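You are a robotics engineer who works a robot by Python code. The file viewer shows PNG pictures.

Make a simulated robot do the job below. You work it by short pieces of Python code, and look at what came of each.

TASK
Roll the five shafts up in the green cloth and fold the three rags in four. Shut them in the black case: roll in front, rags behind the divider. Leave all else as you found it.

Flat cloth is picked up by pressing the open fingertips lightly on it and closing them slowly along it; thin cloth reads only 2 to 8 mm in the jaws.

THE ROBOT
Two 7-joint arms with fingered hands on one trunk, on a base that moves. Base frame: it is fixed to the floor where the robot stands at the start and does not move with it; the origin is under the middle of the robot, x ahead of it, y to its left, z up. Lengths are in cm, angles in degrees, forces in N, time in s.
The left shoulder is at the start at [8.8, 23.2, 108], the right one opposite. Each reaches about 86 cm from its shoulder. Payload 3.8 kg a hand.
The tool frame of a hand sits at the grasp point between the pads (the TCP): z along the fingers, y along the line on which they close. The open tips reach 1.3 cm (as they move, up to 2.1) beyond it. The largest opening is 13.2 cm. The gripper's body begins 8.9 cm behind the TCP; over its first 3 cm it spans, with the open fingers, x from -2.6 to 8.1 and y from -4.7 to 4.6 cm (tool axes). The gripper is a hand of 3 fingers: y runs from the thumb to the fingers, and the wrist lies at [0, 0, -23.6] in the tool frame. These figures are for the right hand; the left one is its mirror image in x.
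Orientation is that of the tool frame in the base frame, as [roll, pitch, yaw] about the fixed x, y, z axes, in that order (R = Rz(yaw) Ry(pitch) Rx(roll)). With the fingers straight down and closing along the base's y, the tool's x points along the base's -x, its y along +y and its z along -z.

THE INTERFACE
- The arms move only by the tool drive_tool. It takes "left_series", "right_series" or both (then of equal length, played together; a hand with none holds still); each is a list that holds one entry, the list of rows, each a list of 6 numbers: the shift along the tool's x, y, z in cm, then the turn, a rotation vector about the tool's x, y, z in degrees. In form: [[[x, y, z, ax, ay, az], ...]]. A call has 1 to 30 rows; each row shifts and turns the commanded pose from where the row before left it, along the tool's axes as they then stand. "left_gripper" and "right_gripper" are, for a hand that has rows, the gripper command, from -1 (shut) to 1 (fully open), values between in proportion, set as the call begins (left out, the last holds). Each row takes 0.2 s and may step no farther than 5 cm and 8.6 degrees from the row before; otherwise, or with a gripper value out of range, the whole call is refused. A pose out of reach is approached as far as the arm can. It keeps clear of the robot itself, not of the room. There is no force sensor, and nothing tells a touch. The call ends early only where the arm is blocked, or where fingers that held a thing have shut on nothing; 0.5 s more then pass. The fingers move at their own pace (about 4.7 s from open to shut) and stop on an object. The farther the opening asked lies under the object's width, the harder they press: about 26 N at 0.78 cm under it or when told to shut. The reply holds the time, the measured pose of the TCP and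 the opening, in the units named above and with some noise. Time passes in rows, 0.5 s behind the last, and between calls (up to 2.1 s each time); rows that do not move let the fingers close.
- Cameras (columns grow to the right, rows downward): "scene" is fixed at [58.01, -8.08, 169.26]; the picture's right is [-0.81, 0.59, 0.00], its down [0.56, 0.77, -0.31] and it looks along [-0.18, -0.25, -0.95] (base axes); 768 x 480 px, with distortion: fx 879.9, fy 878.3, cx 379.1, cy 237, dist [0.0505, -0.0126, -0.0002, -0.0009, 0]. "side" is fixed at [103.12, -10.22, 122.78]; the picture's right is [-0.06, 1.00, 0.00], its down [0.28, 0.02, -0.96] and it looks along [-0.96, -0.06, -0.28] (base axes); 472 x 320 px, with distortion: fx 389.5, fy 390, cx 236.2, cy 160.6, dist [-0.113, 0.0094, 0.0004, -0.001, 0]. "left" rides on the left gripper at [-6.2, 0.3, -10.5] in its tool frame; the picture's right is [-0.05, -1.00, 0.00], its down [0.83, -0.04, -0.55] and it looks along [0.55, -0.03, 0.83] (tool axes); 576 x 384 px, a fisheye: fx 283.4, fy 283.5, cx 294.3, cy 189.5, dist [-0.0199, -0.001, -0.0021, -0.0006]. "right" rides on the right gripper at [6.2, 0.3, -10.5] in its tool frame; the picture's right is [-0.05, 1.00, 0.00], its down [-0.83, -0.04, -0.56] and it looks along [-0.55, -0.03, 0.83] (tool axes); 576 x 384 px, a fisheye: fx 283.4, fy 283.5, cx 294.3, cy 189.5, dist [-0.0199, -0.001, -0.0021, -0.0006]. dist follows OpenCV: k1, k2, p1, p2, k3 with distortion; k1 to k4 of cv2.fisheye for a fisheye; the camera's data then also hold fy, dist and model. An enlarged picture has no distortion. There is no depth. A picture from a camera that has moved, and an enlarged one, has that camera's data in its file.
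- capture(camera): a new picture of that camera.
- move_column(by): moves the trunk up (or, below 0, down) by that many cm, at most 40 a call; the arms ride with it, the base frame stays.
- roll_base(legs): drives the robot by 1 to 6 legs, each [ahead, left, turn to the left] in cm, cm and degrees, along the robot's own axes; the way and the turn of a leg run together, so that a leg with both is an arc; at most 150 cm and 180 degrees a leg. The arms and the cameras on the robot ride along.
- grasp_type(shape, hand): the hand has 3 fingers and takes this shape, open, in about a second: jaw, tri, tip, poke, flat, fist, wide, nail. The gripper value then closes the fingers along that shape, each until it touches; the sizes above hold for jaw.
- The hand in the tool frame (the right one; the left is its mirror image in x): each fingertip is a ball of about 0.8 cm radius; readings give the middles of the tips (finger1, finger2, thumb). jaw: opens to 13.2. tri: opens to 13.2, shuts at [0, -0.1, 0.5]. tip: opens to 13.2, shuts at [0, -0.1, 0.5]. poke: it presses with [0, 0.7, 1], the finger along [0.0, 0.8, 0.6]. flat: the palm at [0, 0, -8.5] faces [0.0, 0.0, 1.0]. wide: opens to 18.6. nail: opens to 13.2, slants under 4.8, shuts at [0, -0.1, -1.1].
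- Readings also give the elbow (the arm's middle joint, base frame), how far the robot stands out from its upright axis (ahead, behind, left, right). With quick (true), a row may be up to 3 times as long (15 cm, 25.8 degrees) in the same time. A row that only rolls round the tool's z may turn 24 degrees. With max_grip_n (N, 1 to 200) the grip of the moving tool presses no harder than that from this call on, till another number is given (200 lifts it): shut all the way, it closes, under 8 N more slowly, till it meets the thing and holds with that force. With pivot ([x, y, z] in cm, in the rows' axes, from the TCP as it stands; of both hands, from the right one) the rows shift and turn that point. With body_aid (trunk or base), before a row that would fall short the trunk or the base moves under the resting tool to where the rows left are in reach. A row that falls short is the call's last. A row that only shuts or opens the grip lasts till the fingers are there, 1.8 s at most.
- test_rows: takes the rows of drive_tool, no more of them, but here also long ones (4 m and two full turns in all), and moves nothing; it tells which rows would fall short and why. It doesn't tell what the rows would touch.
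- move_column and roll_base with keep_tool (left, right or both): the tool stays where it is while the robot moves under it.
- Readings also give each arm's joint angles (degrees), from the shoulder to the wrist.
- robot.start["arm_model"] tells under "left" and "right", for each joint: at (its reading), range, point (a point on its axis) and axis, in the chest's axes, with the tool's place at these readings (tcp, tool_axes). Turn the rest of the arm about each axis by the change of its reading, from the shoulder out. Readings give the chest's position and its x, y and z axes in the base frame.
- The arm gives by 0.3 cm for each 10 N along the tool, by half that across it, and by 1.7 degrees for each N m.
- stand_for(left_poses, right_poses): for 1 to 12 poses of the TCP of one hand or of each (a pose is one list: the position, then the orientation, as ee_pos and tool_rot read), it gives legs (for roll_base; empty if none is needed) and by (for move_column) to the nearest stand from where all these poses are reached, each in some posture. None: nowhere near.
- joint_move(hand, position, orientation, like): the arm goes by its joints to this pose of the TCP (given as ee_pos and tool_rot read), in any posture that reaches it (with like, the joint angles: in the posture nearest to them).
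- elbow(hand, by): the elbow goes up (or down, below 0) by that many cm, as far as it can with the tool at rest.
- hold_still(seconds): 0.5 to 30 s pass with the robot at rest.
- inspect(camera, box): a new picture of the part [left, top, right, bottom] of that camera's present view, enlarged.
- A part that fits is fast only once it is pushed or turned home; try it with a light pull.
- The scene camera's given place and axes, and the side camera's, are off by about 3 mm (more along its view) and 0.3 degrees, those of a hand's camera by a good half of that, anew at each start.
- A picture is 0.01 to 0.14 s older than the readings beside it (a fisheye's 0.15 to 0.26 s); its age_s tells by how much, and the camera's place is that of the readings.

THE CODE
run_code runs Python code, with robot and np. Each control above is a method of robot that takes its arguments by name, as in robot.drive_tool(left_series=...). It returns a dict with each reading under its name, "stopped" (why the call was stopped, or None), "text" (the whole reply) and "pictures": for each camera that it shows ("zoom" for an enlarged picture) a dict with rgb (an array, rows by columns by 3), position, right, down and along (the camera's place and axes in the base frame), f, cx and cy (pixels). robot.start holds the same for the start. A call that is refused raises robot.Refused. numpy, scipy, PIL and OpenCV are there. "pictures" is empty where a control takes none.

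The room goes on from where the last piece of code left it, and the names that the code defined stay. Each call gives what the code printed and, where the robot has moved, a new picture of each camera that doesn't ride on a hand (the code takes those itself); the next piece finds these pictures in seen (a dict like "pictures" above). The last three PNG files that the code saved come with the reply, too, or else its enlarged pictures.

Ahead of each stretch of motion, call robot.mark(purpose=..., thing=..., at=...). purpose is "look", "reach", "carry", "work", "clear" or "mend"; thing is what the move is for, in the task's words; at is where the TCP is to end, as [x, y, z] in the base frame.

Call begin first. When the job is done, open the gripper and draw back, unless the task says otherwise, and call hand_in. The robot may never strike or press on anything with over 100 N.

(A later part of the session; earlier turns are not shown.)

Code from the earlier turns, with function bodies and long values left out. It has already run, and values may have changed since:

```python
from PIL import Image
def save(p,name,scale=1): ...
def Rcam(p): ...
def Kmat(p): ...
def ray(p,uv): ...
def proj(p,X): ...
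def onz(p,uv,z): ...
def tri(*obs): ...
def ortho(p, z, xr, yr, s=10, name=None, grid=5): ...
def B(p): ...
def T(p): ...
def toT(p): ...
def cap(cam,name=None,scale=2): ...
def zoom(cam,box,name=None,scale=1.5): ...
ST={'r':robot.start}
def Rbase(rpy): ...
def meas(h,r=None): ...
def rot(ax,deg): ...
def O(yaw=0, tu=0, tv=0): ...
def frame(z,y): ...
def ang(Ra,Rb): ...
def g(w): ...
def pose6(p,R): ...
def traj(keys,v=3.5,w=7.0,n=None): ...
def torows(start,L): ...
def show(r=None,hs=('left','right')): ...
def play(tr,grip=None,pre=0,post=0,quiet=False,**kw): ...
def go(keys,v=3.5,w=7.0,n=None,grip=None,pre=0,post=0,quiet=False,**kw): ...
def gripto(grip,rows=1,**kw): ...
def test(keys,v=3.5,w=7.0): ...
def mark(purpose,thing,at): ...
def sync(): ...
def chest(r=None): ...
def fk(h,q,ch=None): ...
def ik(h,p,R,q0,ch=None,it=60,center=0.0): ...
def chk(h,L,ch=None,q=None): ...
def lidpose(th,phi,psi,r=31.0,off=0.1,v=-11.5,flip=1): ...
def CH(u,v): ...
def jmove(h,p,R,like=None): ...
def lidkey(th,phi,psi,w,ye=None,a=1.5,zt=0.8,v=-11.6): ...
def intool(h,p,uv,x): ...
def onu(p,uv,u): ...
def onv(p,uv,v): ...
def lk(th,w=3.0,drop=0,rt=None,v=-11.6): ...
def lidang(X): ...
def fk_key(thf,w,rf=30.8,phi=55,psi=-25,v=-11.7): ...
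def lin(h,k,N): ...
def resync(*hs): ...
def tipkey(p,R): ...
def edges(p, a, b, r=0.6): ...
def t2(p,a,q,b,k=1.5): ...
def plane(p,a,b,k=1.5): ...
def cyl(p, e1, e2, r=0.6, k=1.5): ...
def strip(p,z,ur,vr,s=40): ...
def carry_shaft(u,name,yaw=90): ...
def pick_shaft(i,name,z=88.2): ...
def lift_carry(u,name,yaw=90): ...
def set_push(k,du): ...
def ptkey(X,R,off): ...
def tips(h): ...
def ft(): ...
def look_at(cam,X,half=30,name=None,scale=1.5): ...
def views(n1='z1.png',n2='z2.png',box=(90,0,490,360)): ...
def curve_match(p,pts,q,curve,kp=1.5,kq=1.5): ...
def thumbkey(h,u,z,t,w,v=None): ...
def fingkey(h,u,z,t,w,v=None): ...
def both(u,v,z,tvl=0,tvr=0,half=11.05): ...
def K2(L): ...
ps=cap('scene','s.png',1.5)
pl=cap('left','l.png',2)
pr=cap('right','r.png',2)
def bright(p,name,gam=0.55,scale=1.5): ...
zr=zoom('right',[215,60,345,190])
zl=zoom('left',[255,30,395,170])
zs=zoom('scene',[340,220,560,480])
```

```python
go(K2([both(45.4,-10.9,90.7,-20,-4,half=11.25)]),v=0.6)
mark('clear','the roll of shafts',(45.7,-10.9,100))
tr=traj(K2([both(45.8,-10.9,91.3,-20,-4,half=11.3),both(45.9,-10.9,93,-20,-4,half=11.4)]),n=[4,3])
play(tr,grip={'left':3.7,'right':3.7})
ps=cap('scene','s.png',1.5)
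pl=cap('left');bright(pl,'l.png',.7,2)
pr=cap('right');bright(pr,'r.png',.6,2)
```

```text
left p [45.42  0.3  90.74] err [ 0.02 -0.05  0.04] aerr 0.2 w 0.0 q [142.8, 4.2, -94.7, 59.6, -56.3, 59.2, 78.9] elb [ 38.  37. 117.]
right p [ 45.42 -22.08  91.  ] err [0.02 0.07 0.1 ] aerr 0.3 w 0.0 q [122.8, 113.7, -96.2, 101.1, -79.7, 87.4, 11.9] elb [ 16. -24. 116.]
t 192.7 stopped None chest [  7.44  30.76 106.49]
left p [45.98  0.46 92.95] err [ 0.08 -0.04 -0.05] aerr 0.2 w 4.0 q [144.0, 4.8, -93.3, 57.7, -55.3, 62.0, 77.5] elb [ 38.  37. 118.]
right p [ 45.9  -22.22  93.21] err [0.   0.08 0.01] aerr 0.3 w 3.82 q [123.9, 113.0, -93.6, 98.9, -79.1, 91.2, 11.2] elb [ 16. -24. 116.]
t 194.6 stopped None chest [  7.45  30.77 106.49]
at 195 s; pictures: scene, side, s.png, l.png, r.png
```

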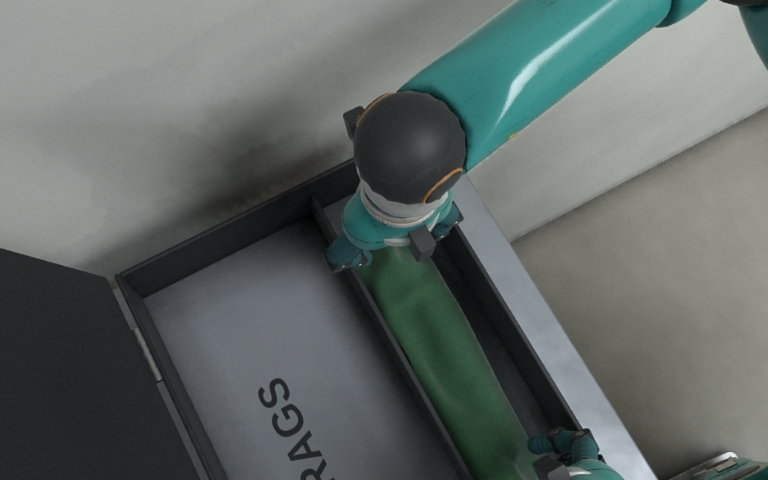

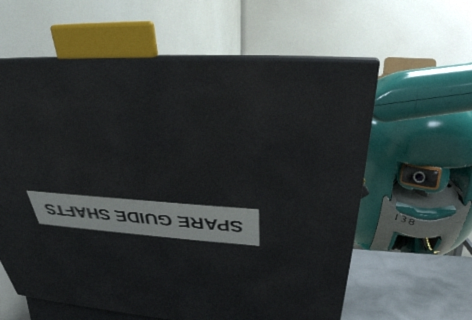

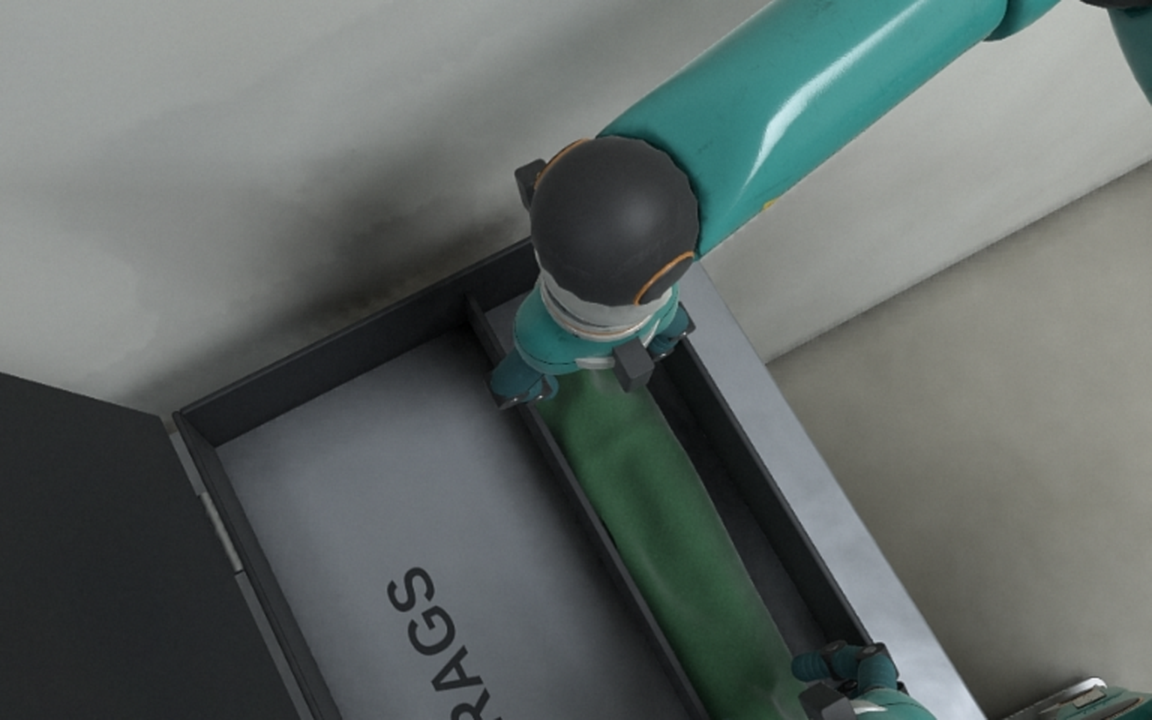

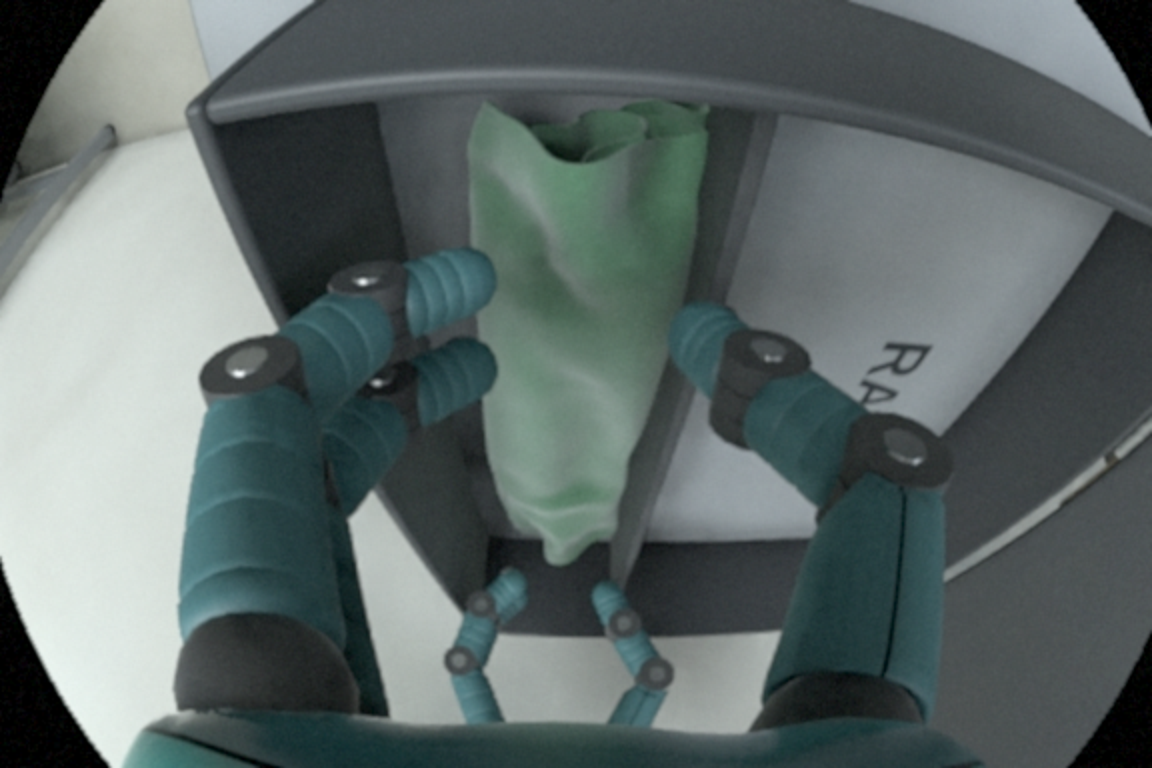

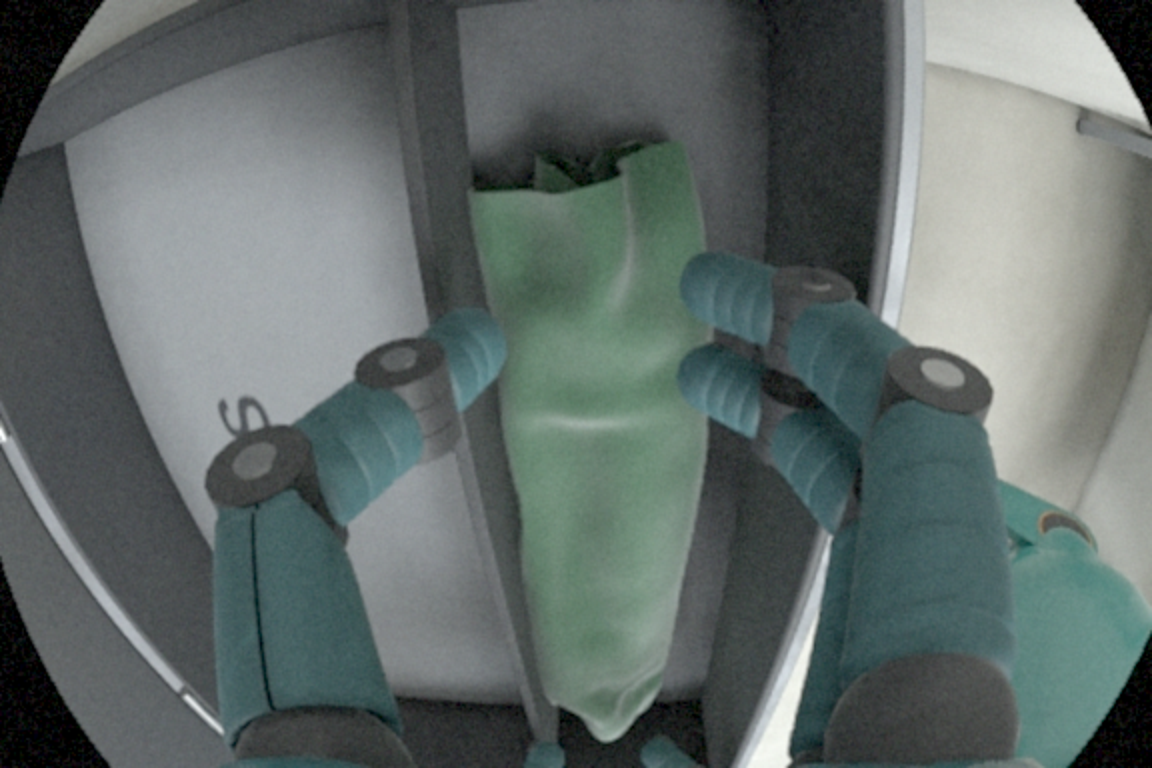

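```python
mark('clear','the roll of shafts',(50,30.8,106))
keys=K2([both(46,-10,98.5,-19,-3,half=11.4),both(48,5,104.5,-10,0,half=11),both(46,30.8,106,0,0,half=10.2)])
test(keys)
go(keys,v=[2.5,3.8,4.2])
pl=cap('left','l.png',2);pr=cap('right','r.png',2)
zs=zoom('scene',[300,120,620,480],'zs.png')
```

```text
14 rows: every row is in reach
left fingertips at the last pose, as now bent (base frame): [[48.6, 36.1, 105.5], [48.2, 33.7, 105.5], [53.8, 34.2, 105.6]]
right fingertips at the last pose, as now bent (base frame): [[45.6, 13.6, 105.7], [45.9, 16.0, 105.7], [51.1, 14.1, 105.8]]
left p [ 46.06  40.99 105.95] err [ 0.06 -0.01 -0.05] aerr 0.1 w 3.78 q [152.0, 64.6, -91.1, 105.5, -54.3, 92.4, 71.3] elb [ 34.  68. 127.]
right p [ 45.92  20.71 106.22] err [-0.08  0.11  0.02] aerr 0.2 w 3.82 q [145.3, 63.4, -81.4, 104.7, -57.3, 97.4, 74.4] elb [ 36.  -7. 124.]
t 198.0 stopped None chest [  7.44  30.77 106.4 ]
at 198 s; pictures: scene, side, l.png, r.png, zs.png
```

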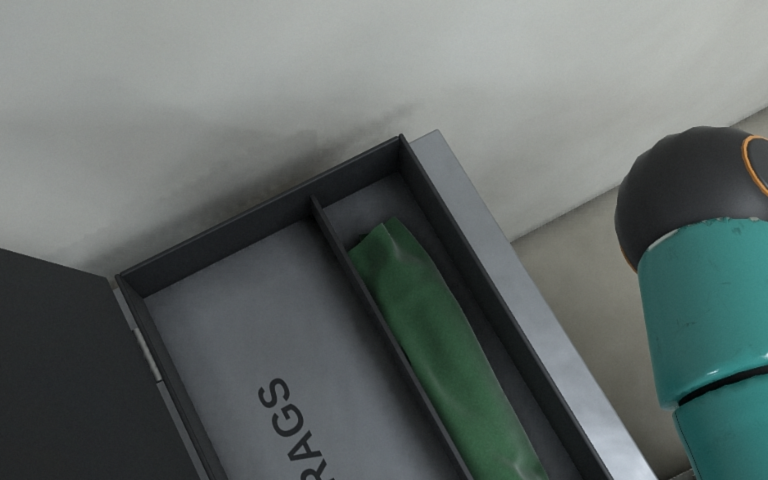

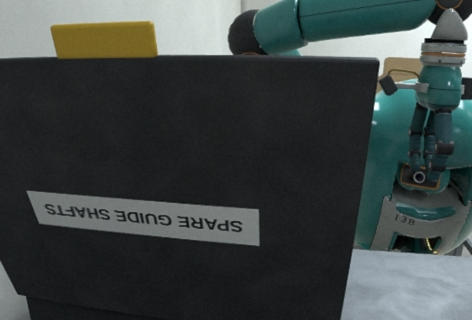

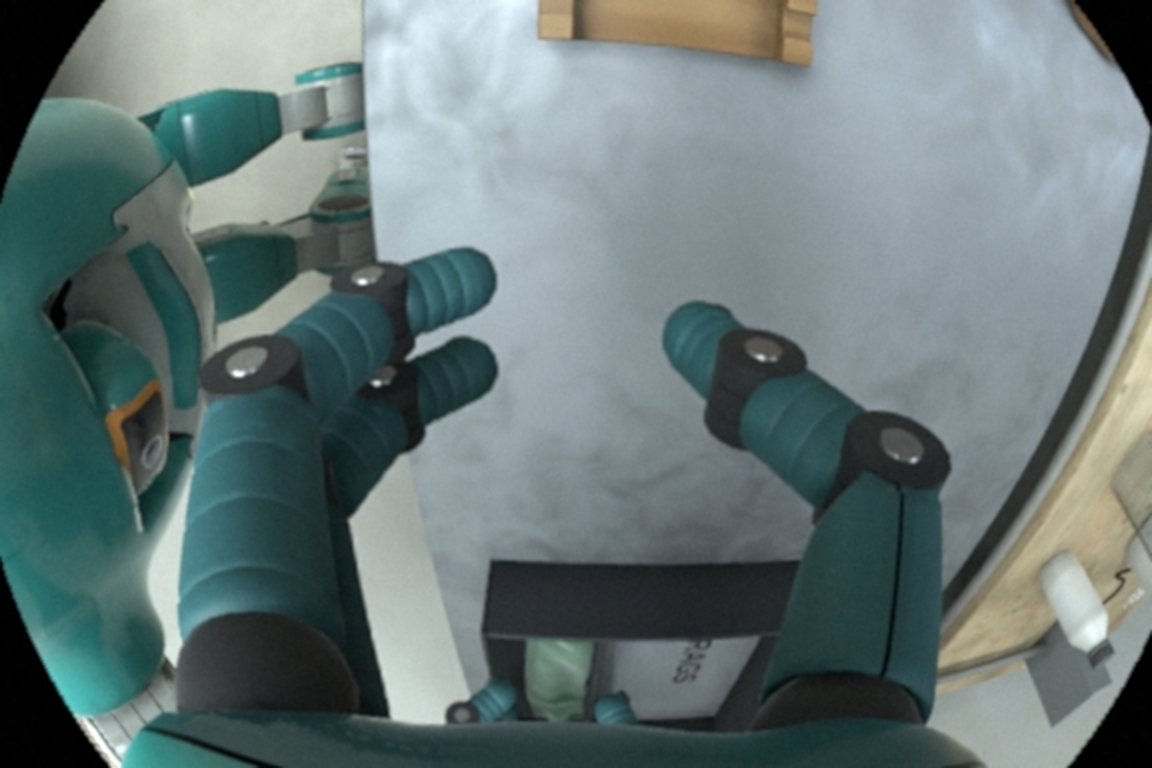

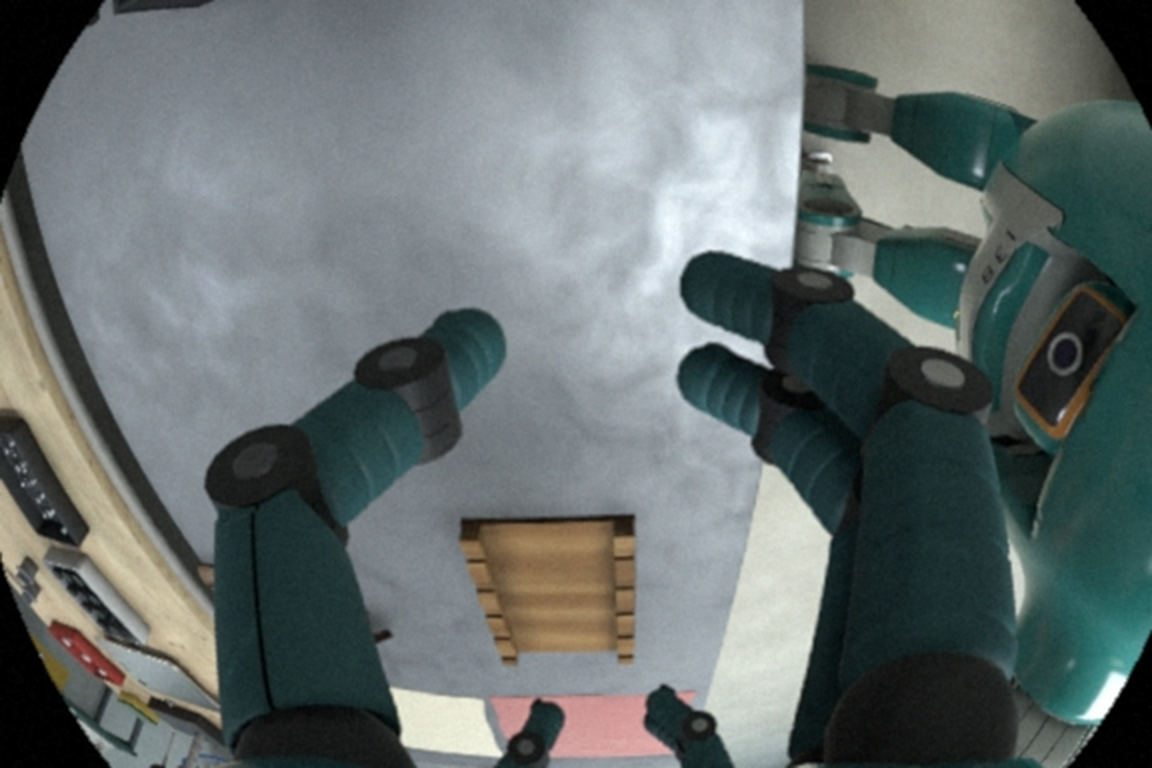

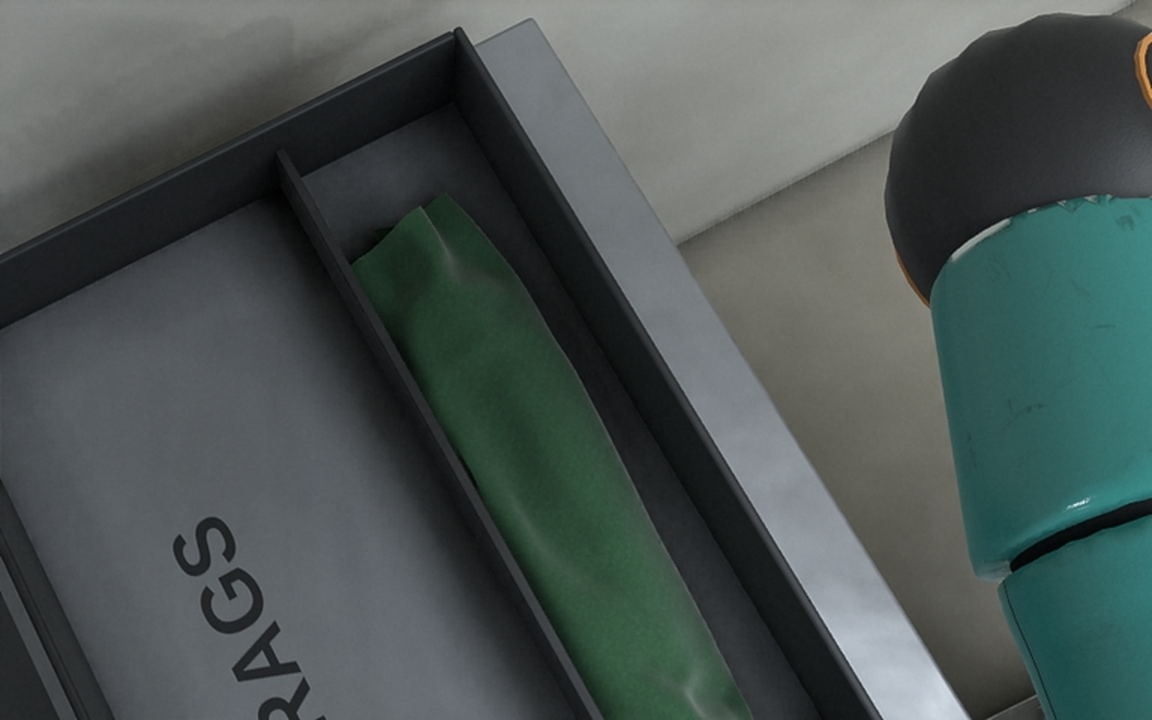

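```python
z1=zoom('right',[130,270,400,384],'z1.png',2)
z2=zoom('right',[0,200,260,384],'z2.png',1.5)
im=ortho(pr,85.8,(30,100),(40,135),s=10,name='o.png')
```

```text
at 198 s; pictures: z1.png, z2.png, o.png
```

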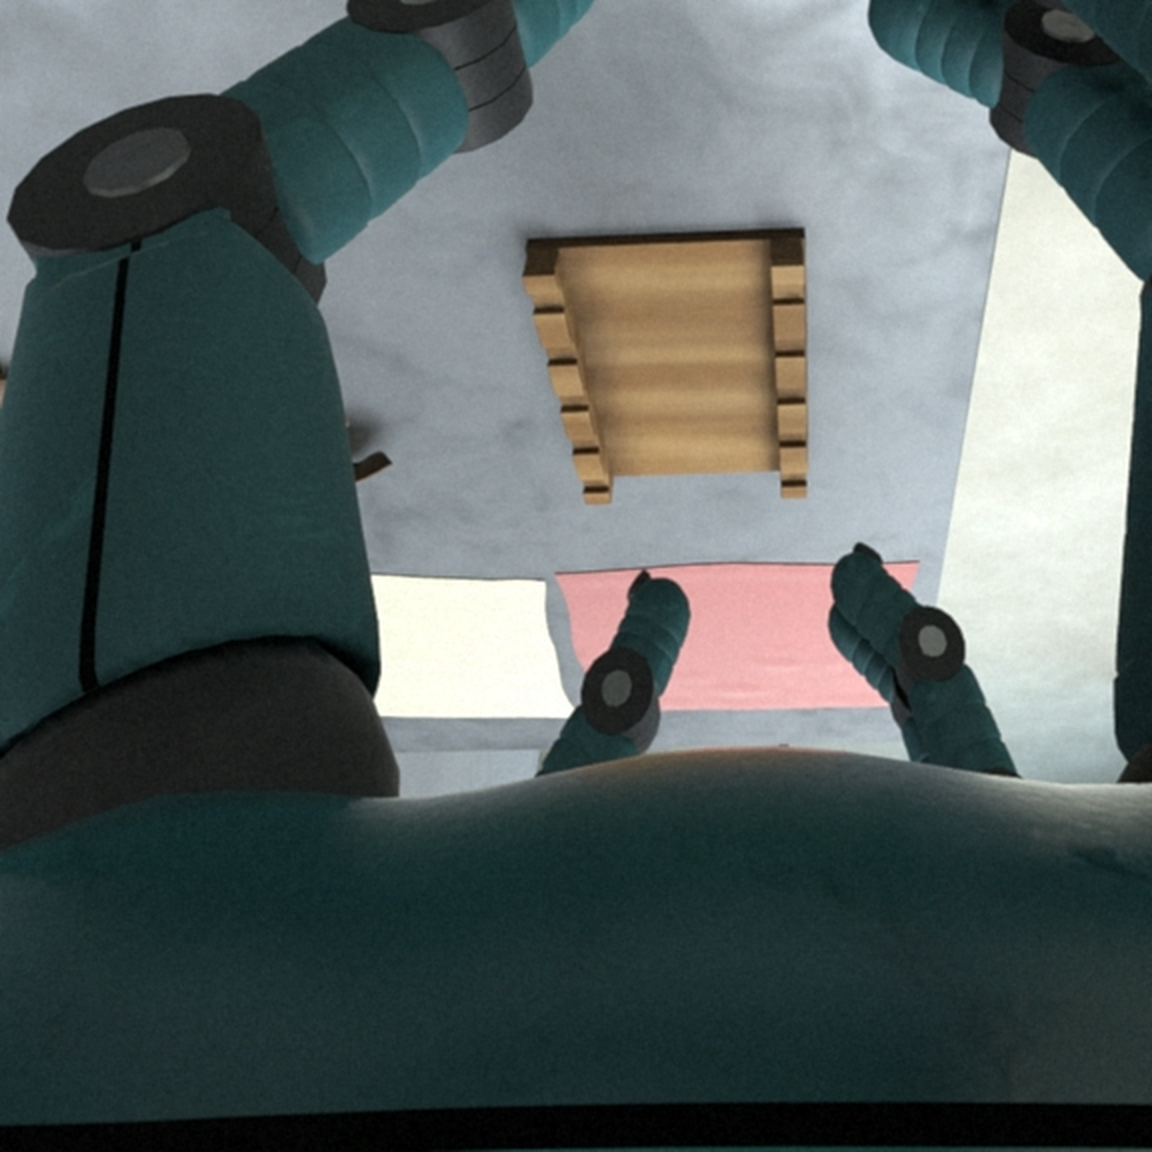

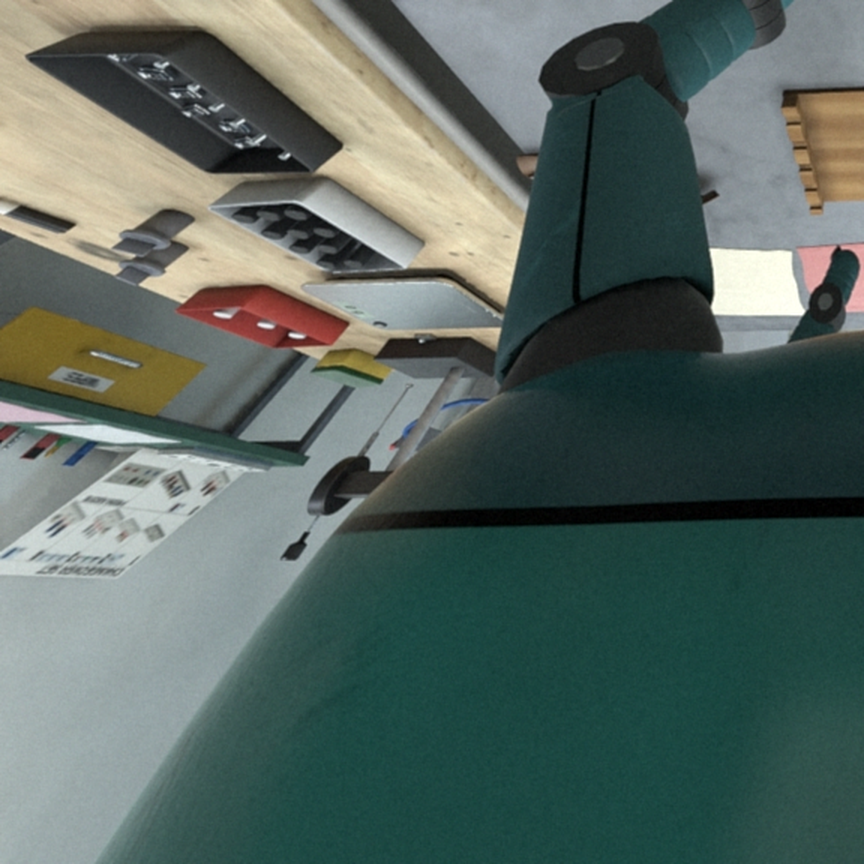

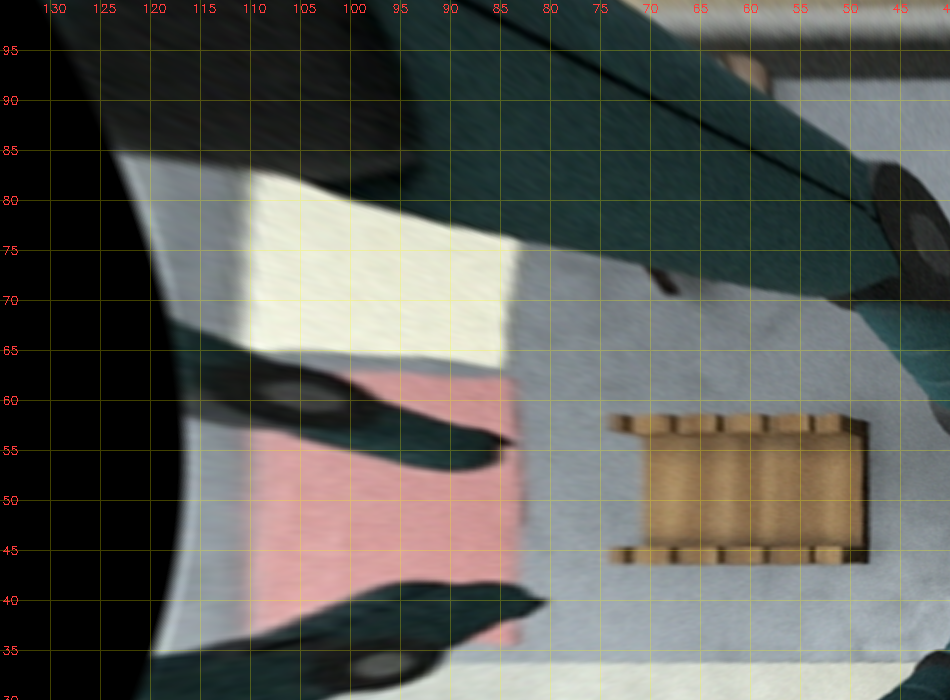

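```python
z1=zoom('left',[300,0,576,130],'z1.png',1.5)
z2=zoom('left',[380,0,576,200],'z2.png',1.5)
print(proj(z1,(79,66,87)),proj(z2,(79,66,87)))
import glob,os
print(sorted(glob.glob('*.png')))
```

```text
[[619.2   23.51]] [[617.78  22.58]]
['d.png', 'l.png', 'left0.png', 'o.png', 'r.png', 'right0.png', 's.png', 'z.png', 'z1.png', 'z2.png', 'z3.png', 'zl.png', 'zr.png', 'zs.png']
at 198 s; pictures: z1.png, z2.png
```

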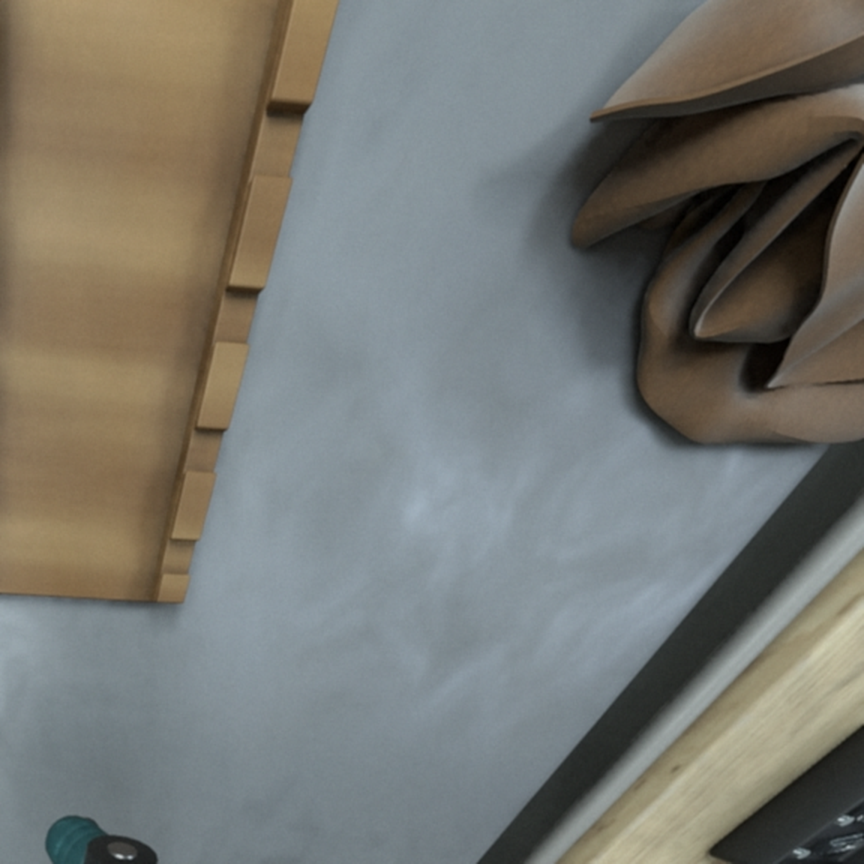

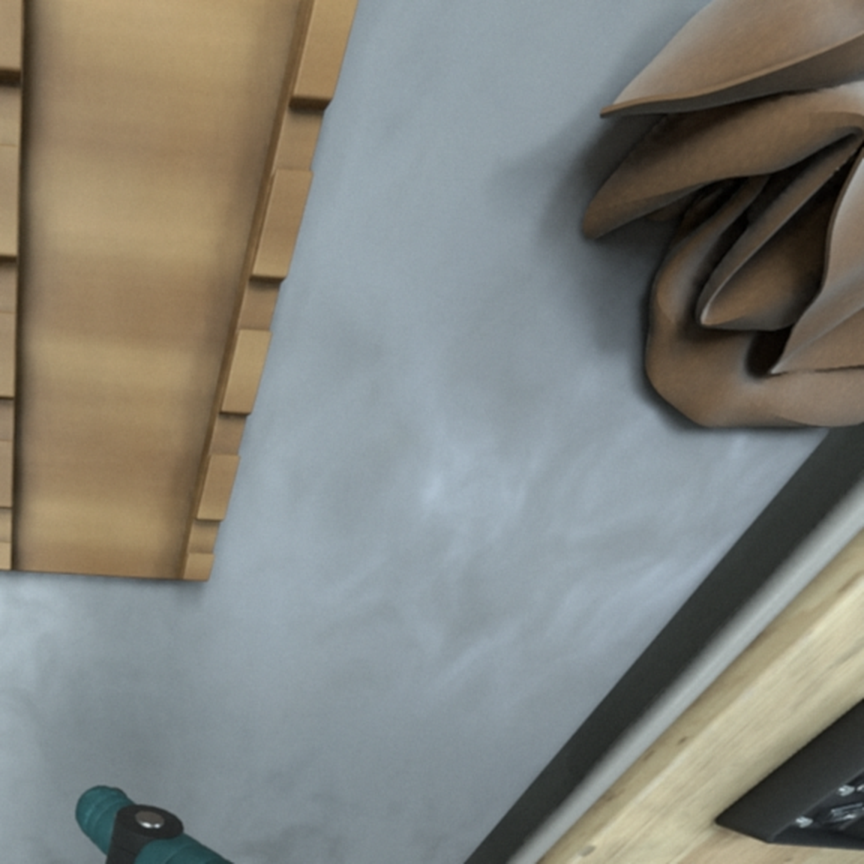

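View /tmp/left0.png

```text
The path /tmp/left0.png does not exist. Please provide a valid path.
```

```python
print(os.getcwd())
P0=robot.start['pictures']
for c in P0: print(c,T(P0[c]['position']))
Image.fromarray(P0['left']['rgb']).resize((1152,768),Image.BICUBIC).save('a.png')
Image.fromarray(P0['right']['rgb']).resize((1152,768),Image.BICUBIC).save('b.png')
Image.fromarray(P0['side']['rgb']).resize((1180,800),Image.BICUBIC).save('c.png')
```

```text
/workdir/runs/start0
scene [ 58.57  -0.44 169.26]
right [ 35.11 -28.75 115.02]
left [ 56.03   9.2  114.47]
side [103.57   3.33 122.78]
at 198 s; pictures: a.png, b.png, c.png
```

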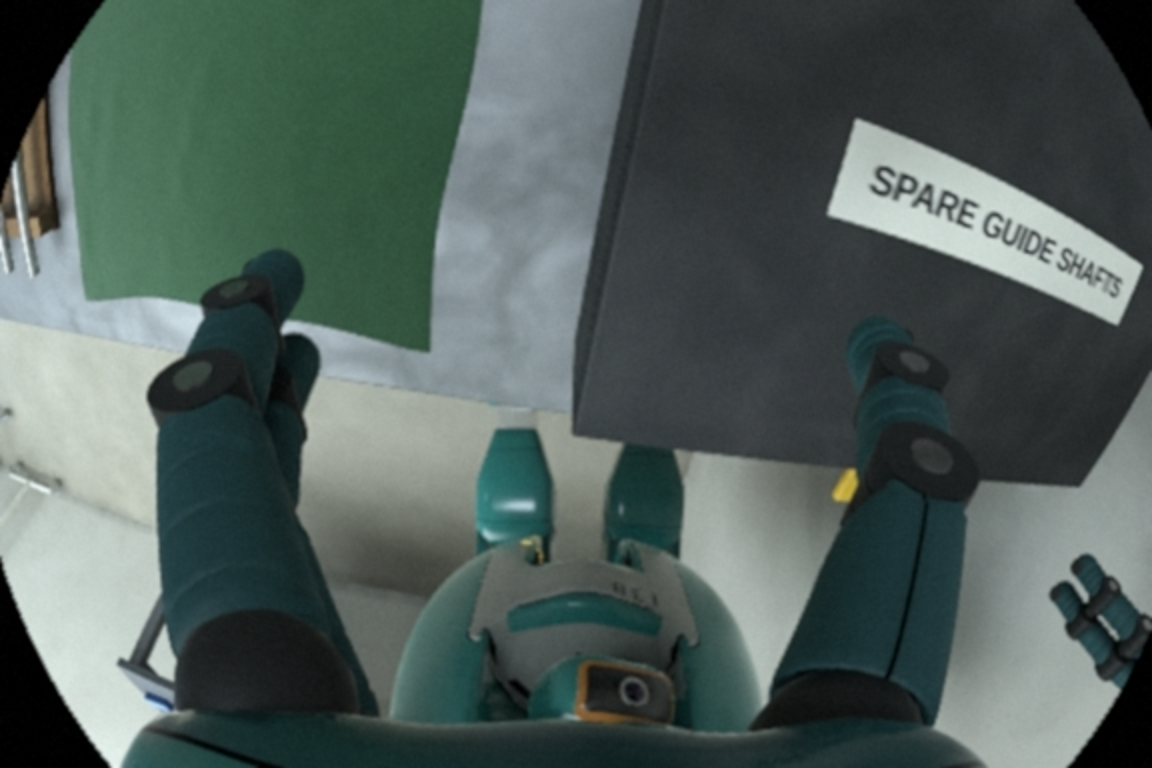

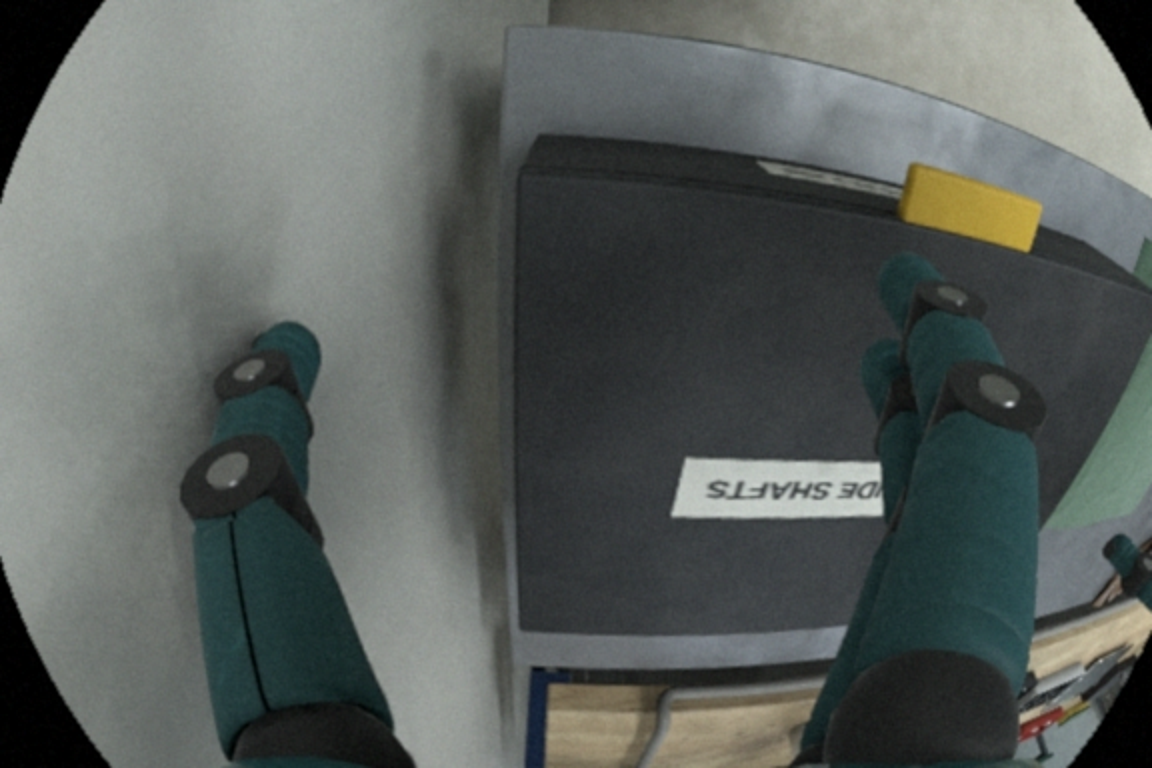

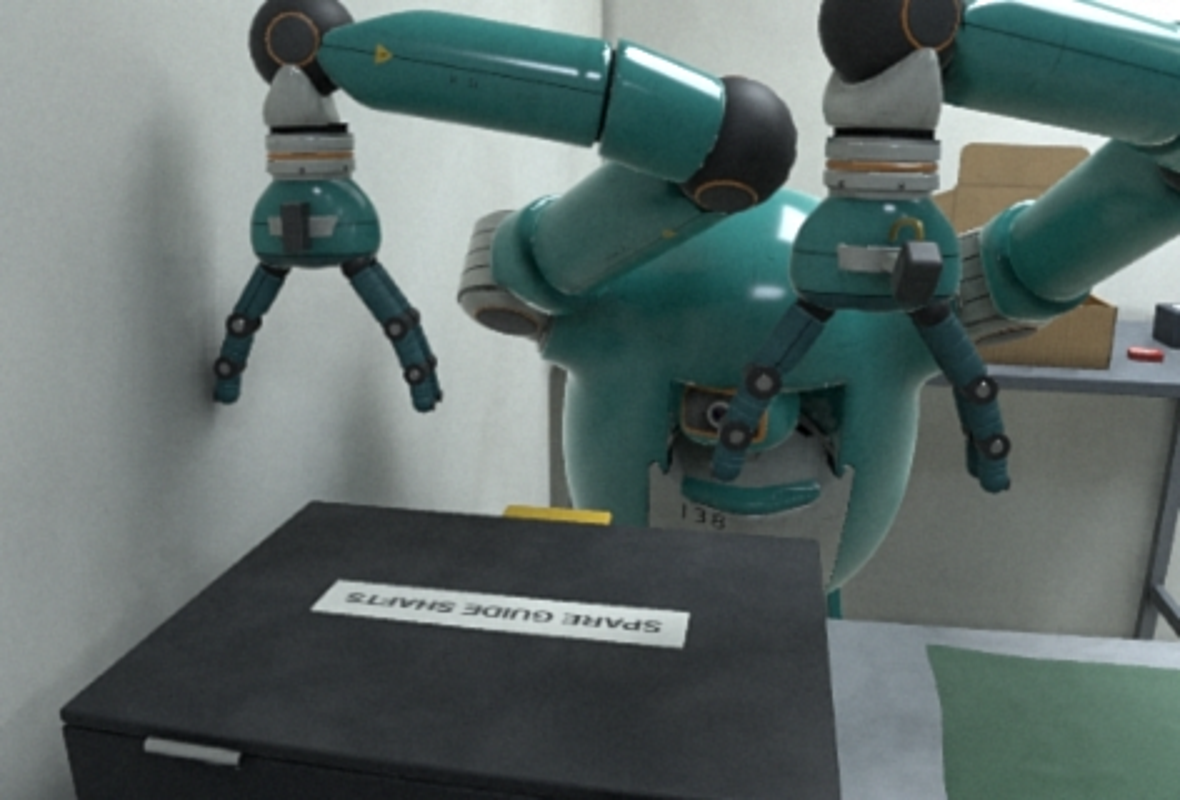

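```python
zr=zoom('right',[170,300,215,335],'zr.png',1.5)
zl=zoom('left',[500,0,576,60],'zl.png',1.5)
z3=zoom('left',[420,0,576,60],'z3.png',1.5)
print(zl['f'],z1['f'],z1['position'])
```

```text
381.4 271.1 [ 45.74  47.18 116.34]
at 198 s; pictures: zr.png, zl.png, z3.png
```

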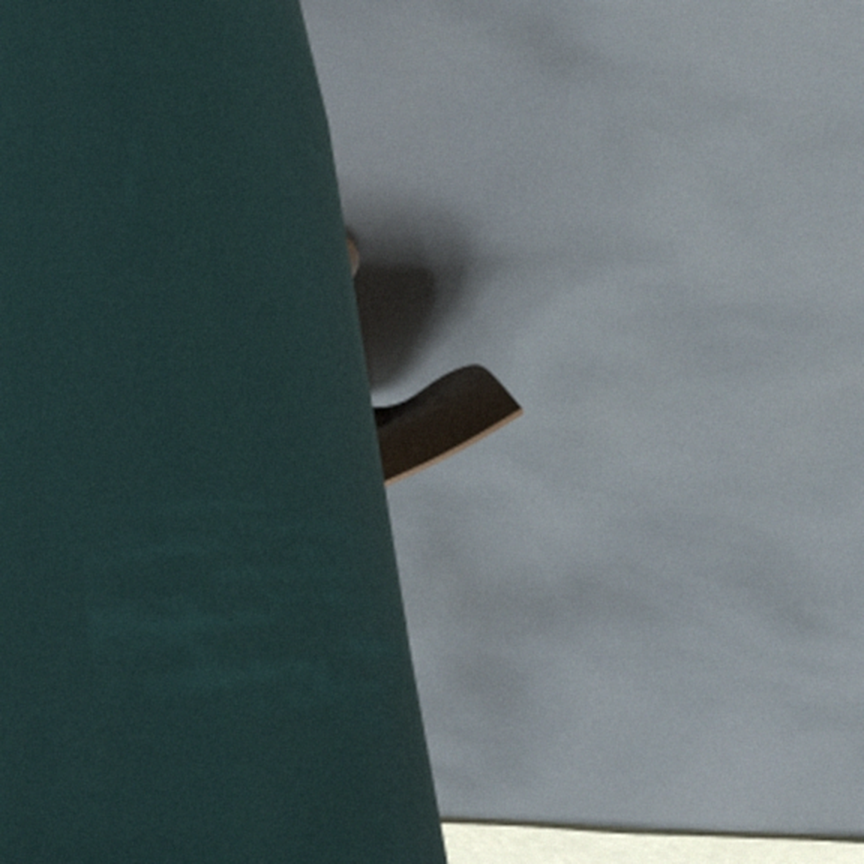

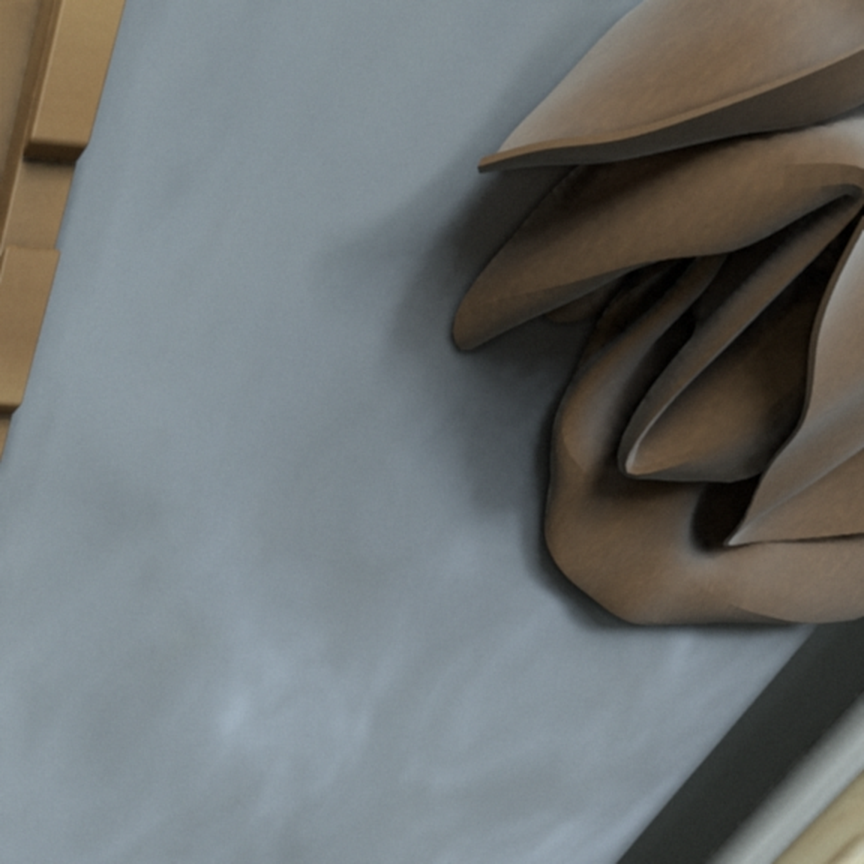

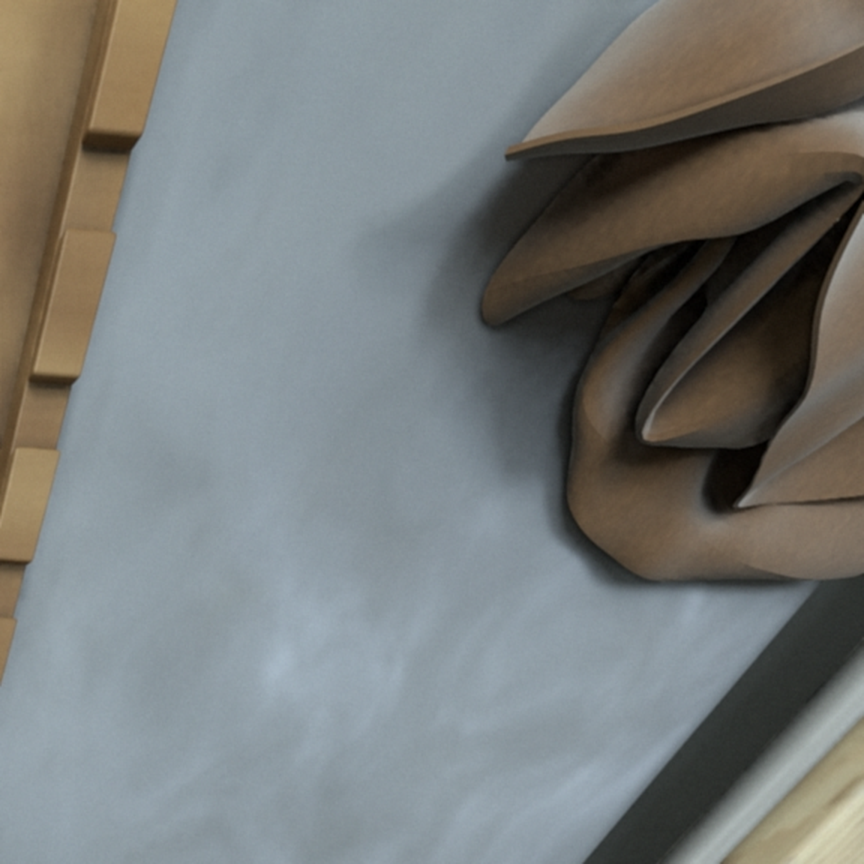

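```python
print(t2(zl,(482,163),zr,(521,410)))
for uv,z in [((460,345),88.5),((548,540),86.5),((640,622),86.2),((863,620),87),((628,470),89),((728,545),90),((863,190),91),((640,0),87)]:
    print(uv,onz(zl,(uv[0]/1.5,uv[1]/1.5),z).round(1))
```

```text
(array([67.32, 63.  , 88.78]), [0.45, 0.45])
(460, 345) [68.8 60.3 88.5]
(548, 540) [76.9 57.5 86.5]
(640, 622) [82.5 55.9 86.2]
(863, 620) [89.5 56.1 87. ]
(628, 470) [75.4 58.2 89. ]
(728, 545) [78.9 56.5 90. ]
(863, 190) [74.5 61.7 91. ]
(640, 0) [70.2 66.2 87. ]
at 198 s; pictures: none, as the robot has not moved
```

```python
r=robot.stand_for(left_poses=[pose6((76.5,106,87.3),O(90)),pose6((76.5,106,101),O(90)),pose6((48.7,105,87.3),O(90))],right_poses=[pose6((76.5,86,87.3),O(90)),pose6((76.5,86,101),O(90)),pose6((48.7,85,87.3),O(90))])
print(r['text'])
for bu in (7,8.5,10):
    ch=CH(bu,95);print(bu)
    chk('left',[((60,106,100),O(90)),((76.5,106,87.3),O(90)),((76.5,106,99),O(90)),((48.7,105,87.3),O(90)),((42,105,101),O(90))],ch)
print(robot.start['text'][:900])
```

```text
legs: [[22.5, 52.5, 0.0], [0.0, 0.0, 15.0]]
by: 10.0
7
left [ 60 106 100] [137.  58. -86.  89. -67.  93.  60.] e 0.0 elb [ 43. 130. 121.]
left [ 76.5 106.   87.3] [122.  27. -88.  25. -77.  90.  24.] e 0.0 elb [ 48. 116. 110.]
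left [ 76.5 106.   99. ] [133.  19. -86.   3. -79. 102.  13.] e 1.0 elb [ 47. 114. 116.]
left [ 48.7 105.   87.3] [  99.  -23. -101.    2.  -97.  115.  -97.] e 56.9 elb [34. 96. 93.]
left [ 42 105 101] [ 110.  -23. -100.    2.  -98.  115. -114.] e 65.3 elb [35. 94. 97.]
8.5
left [ 60 106 100] [137.  59. -85.  93. -67.  93.  63.] e 0.0 elb [ 44. 131. 121.]
left [ 76.5 106.   87.3] [123.  34. -89.  40. -75.  88.  32.] e 0.0 elb [ 50. 119. 111.]
left [ 76.5 106.   99. ] [133.  27. -89.  21. -73. 101.  22.] e 0.0 elb [ 48. 114. 116.]
left [ 48.7 105.   87.3] [123.  63. -84. 125. -79.  81.  88.] e 0.0 elb [ 45. 134. 115.]
left [ 42 105 101] [138.  67. -71. 128. -57.  92.  94.] e 0.0 elb [ 41. 135. 122.]
10
left [ 60 106 100] [137.  61. -85.  97. -66.  93.  66.] e 0.0 elb [ 45. 132. 121.]
left [ 76.5 106.   87.3] [123.  38. -90.  49. -75.  87.  37.] e 0.0 elb [ 51. 122. 112.]
left [ 76.5 106.   99. ] [134.  35. -92.  37. -69.  98.  31.] e 0.0 elb [ 50. 119. 118.]
left [ 48.7 105.   87.3] [124.  63. -84. 128. -79.  81.  90.] e 0.0 elb [ 46. 134. 115.]
left [ 42 105 101] [138.  67. -70. 130. -56.  92.  96.] e 0.0 elb [ 43. 135. 122.]
time: 0.0
left_ee_pos: [50.57, 1.51, 104.1]
left_tool_rot: [180.0, -0.2, 179.7]
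left_gripper_width: 13.18
left_shape: jaw
left_fingertips: [[-1.2, 7.43, 0.52], [1.22, 7.35, 0.47], [0.01, -7.5, 0.57]]
left_joint angles: [142.5, 44.5, -84.1, 80.9, -62.7, 96.4, -22.4]
left_elbow: [37.09, 27.81, 123.1]
right_ee_pos: [37.3, -33.46, 104.48]
right_tool_rot: [-179.8, 0.2, 179.8]
right_gripper_width: 13.18
right_shape: jaw
right_fingertips: [[1.17, 7.42, 0.5], [-1.22, 7.42, 0.48], [-0.07, -7.44, 0.43]]
right_joint angles: [152.0, -7.9, 93.4, 120.0, 58.1, 99.8, 5.9]
right_elbow: [31.92, -4.69, 121.41]
trunk travel left (down, up): [-36.5, 11.6]
robot x, y, heading: [0.0, 0.18, -0.3]
stands out: [59.0, 28.0, 34.0, 42.0]
chest position: [4.35, 0.01, 106.47]
chest axes: [[0.8854, 0.0, -0.4649], [0.0, 1.0, 0.0], [0.4649, 0.0, 0.8854]]
at 198 s; pictures: scene, side
```

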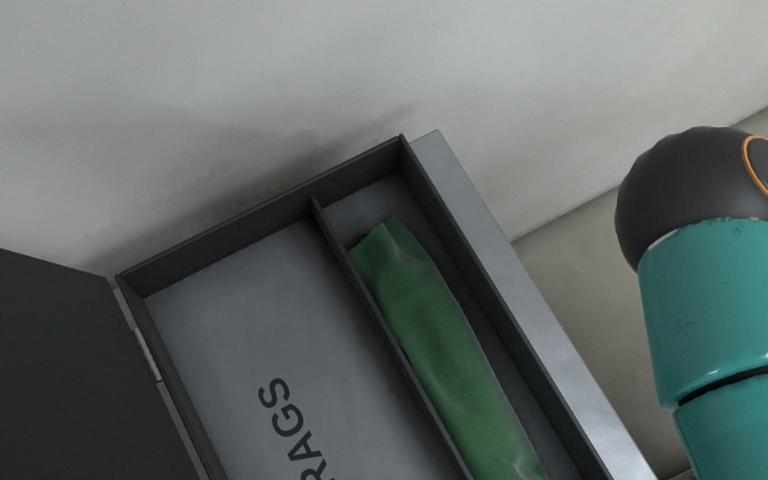

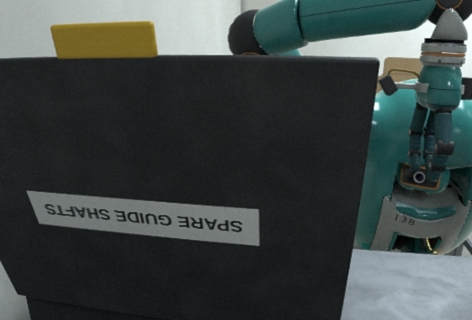

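```python
mark('reach','the pink rag',(49,95,106))
r=robot.roll_base(legs=[[2.5,64,0]]);ST['r']=r;sync();show()
print(r['robot x, y, heading'],T(np.r_[r['robot x, y, heading'][:2],0]))
pl=cap('left','l.png',2);pr=cap('right','r.png',2)
a=ortho(pl,85.9,(30,100),(50,125),s=8);b=ortho(pr,85.9,(30,100),(50,125),s=8)
Image.fromarray(np.hstack([a,b])).save('o.png')
```

```text
left p [ 48.92 105.09 105.97] err [0. 0. 0.] aerr 0.0 w 3.78 q [152.0, 64.5, -91.2, 105.3, -54.3, 92.4, 71.4] elb [ 37. 133. 127.]
right p [ 48.75  84.81 106.22] err [0. 0. 0.] aerr 0.0 w 3.82 q [145.2, 63.5, -81.4, 104.7, -57.3, 97.4, 74.3] elb [ 38.  57. 124.]
t 204.2 stopped None chest [ 10.26  95.12 106.42]
[17.86, 93.57, -8.0] [ 5.49 95.1   0.  ]
at 204 s; pictures: scene, side, l.png, r.png, o.png
```

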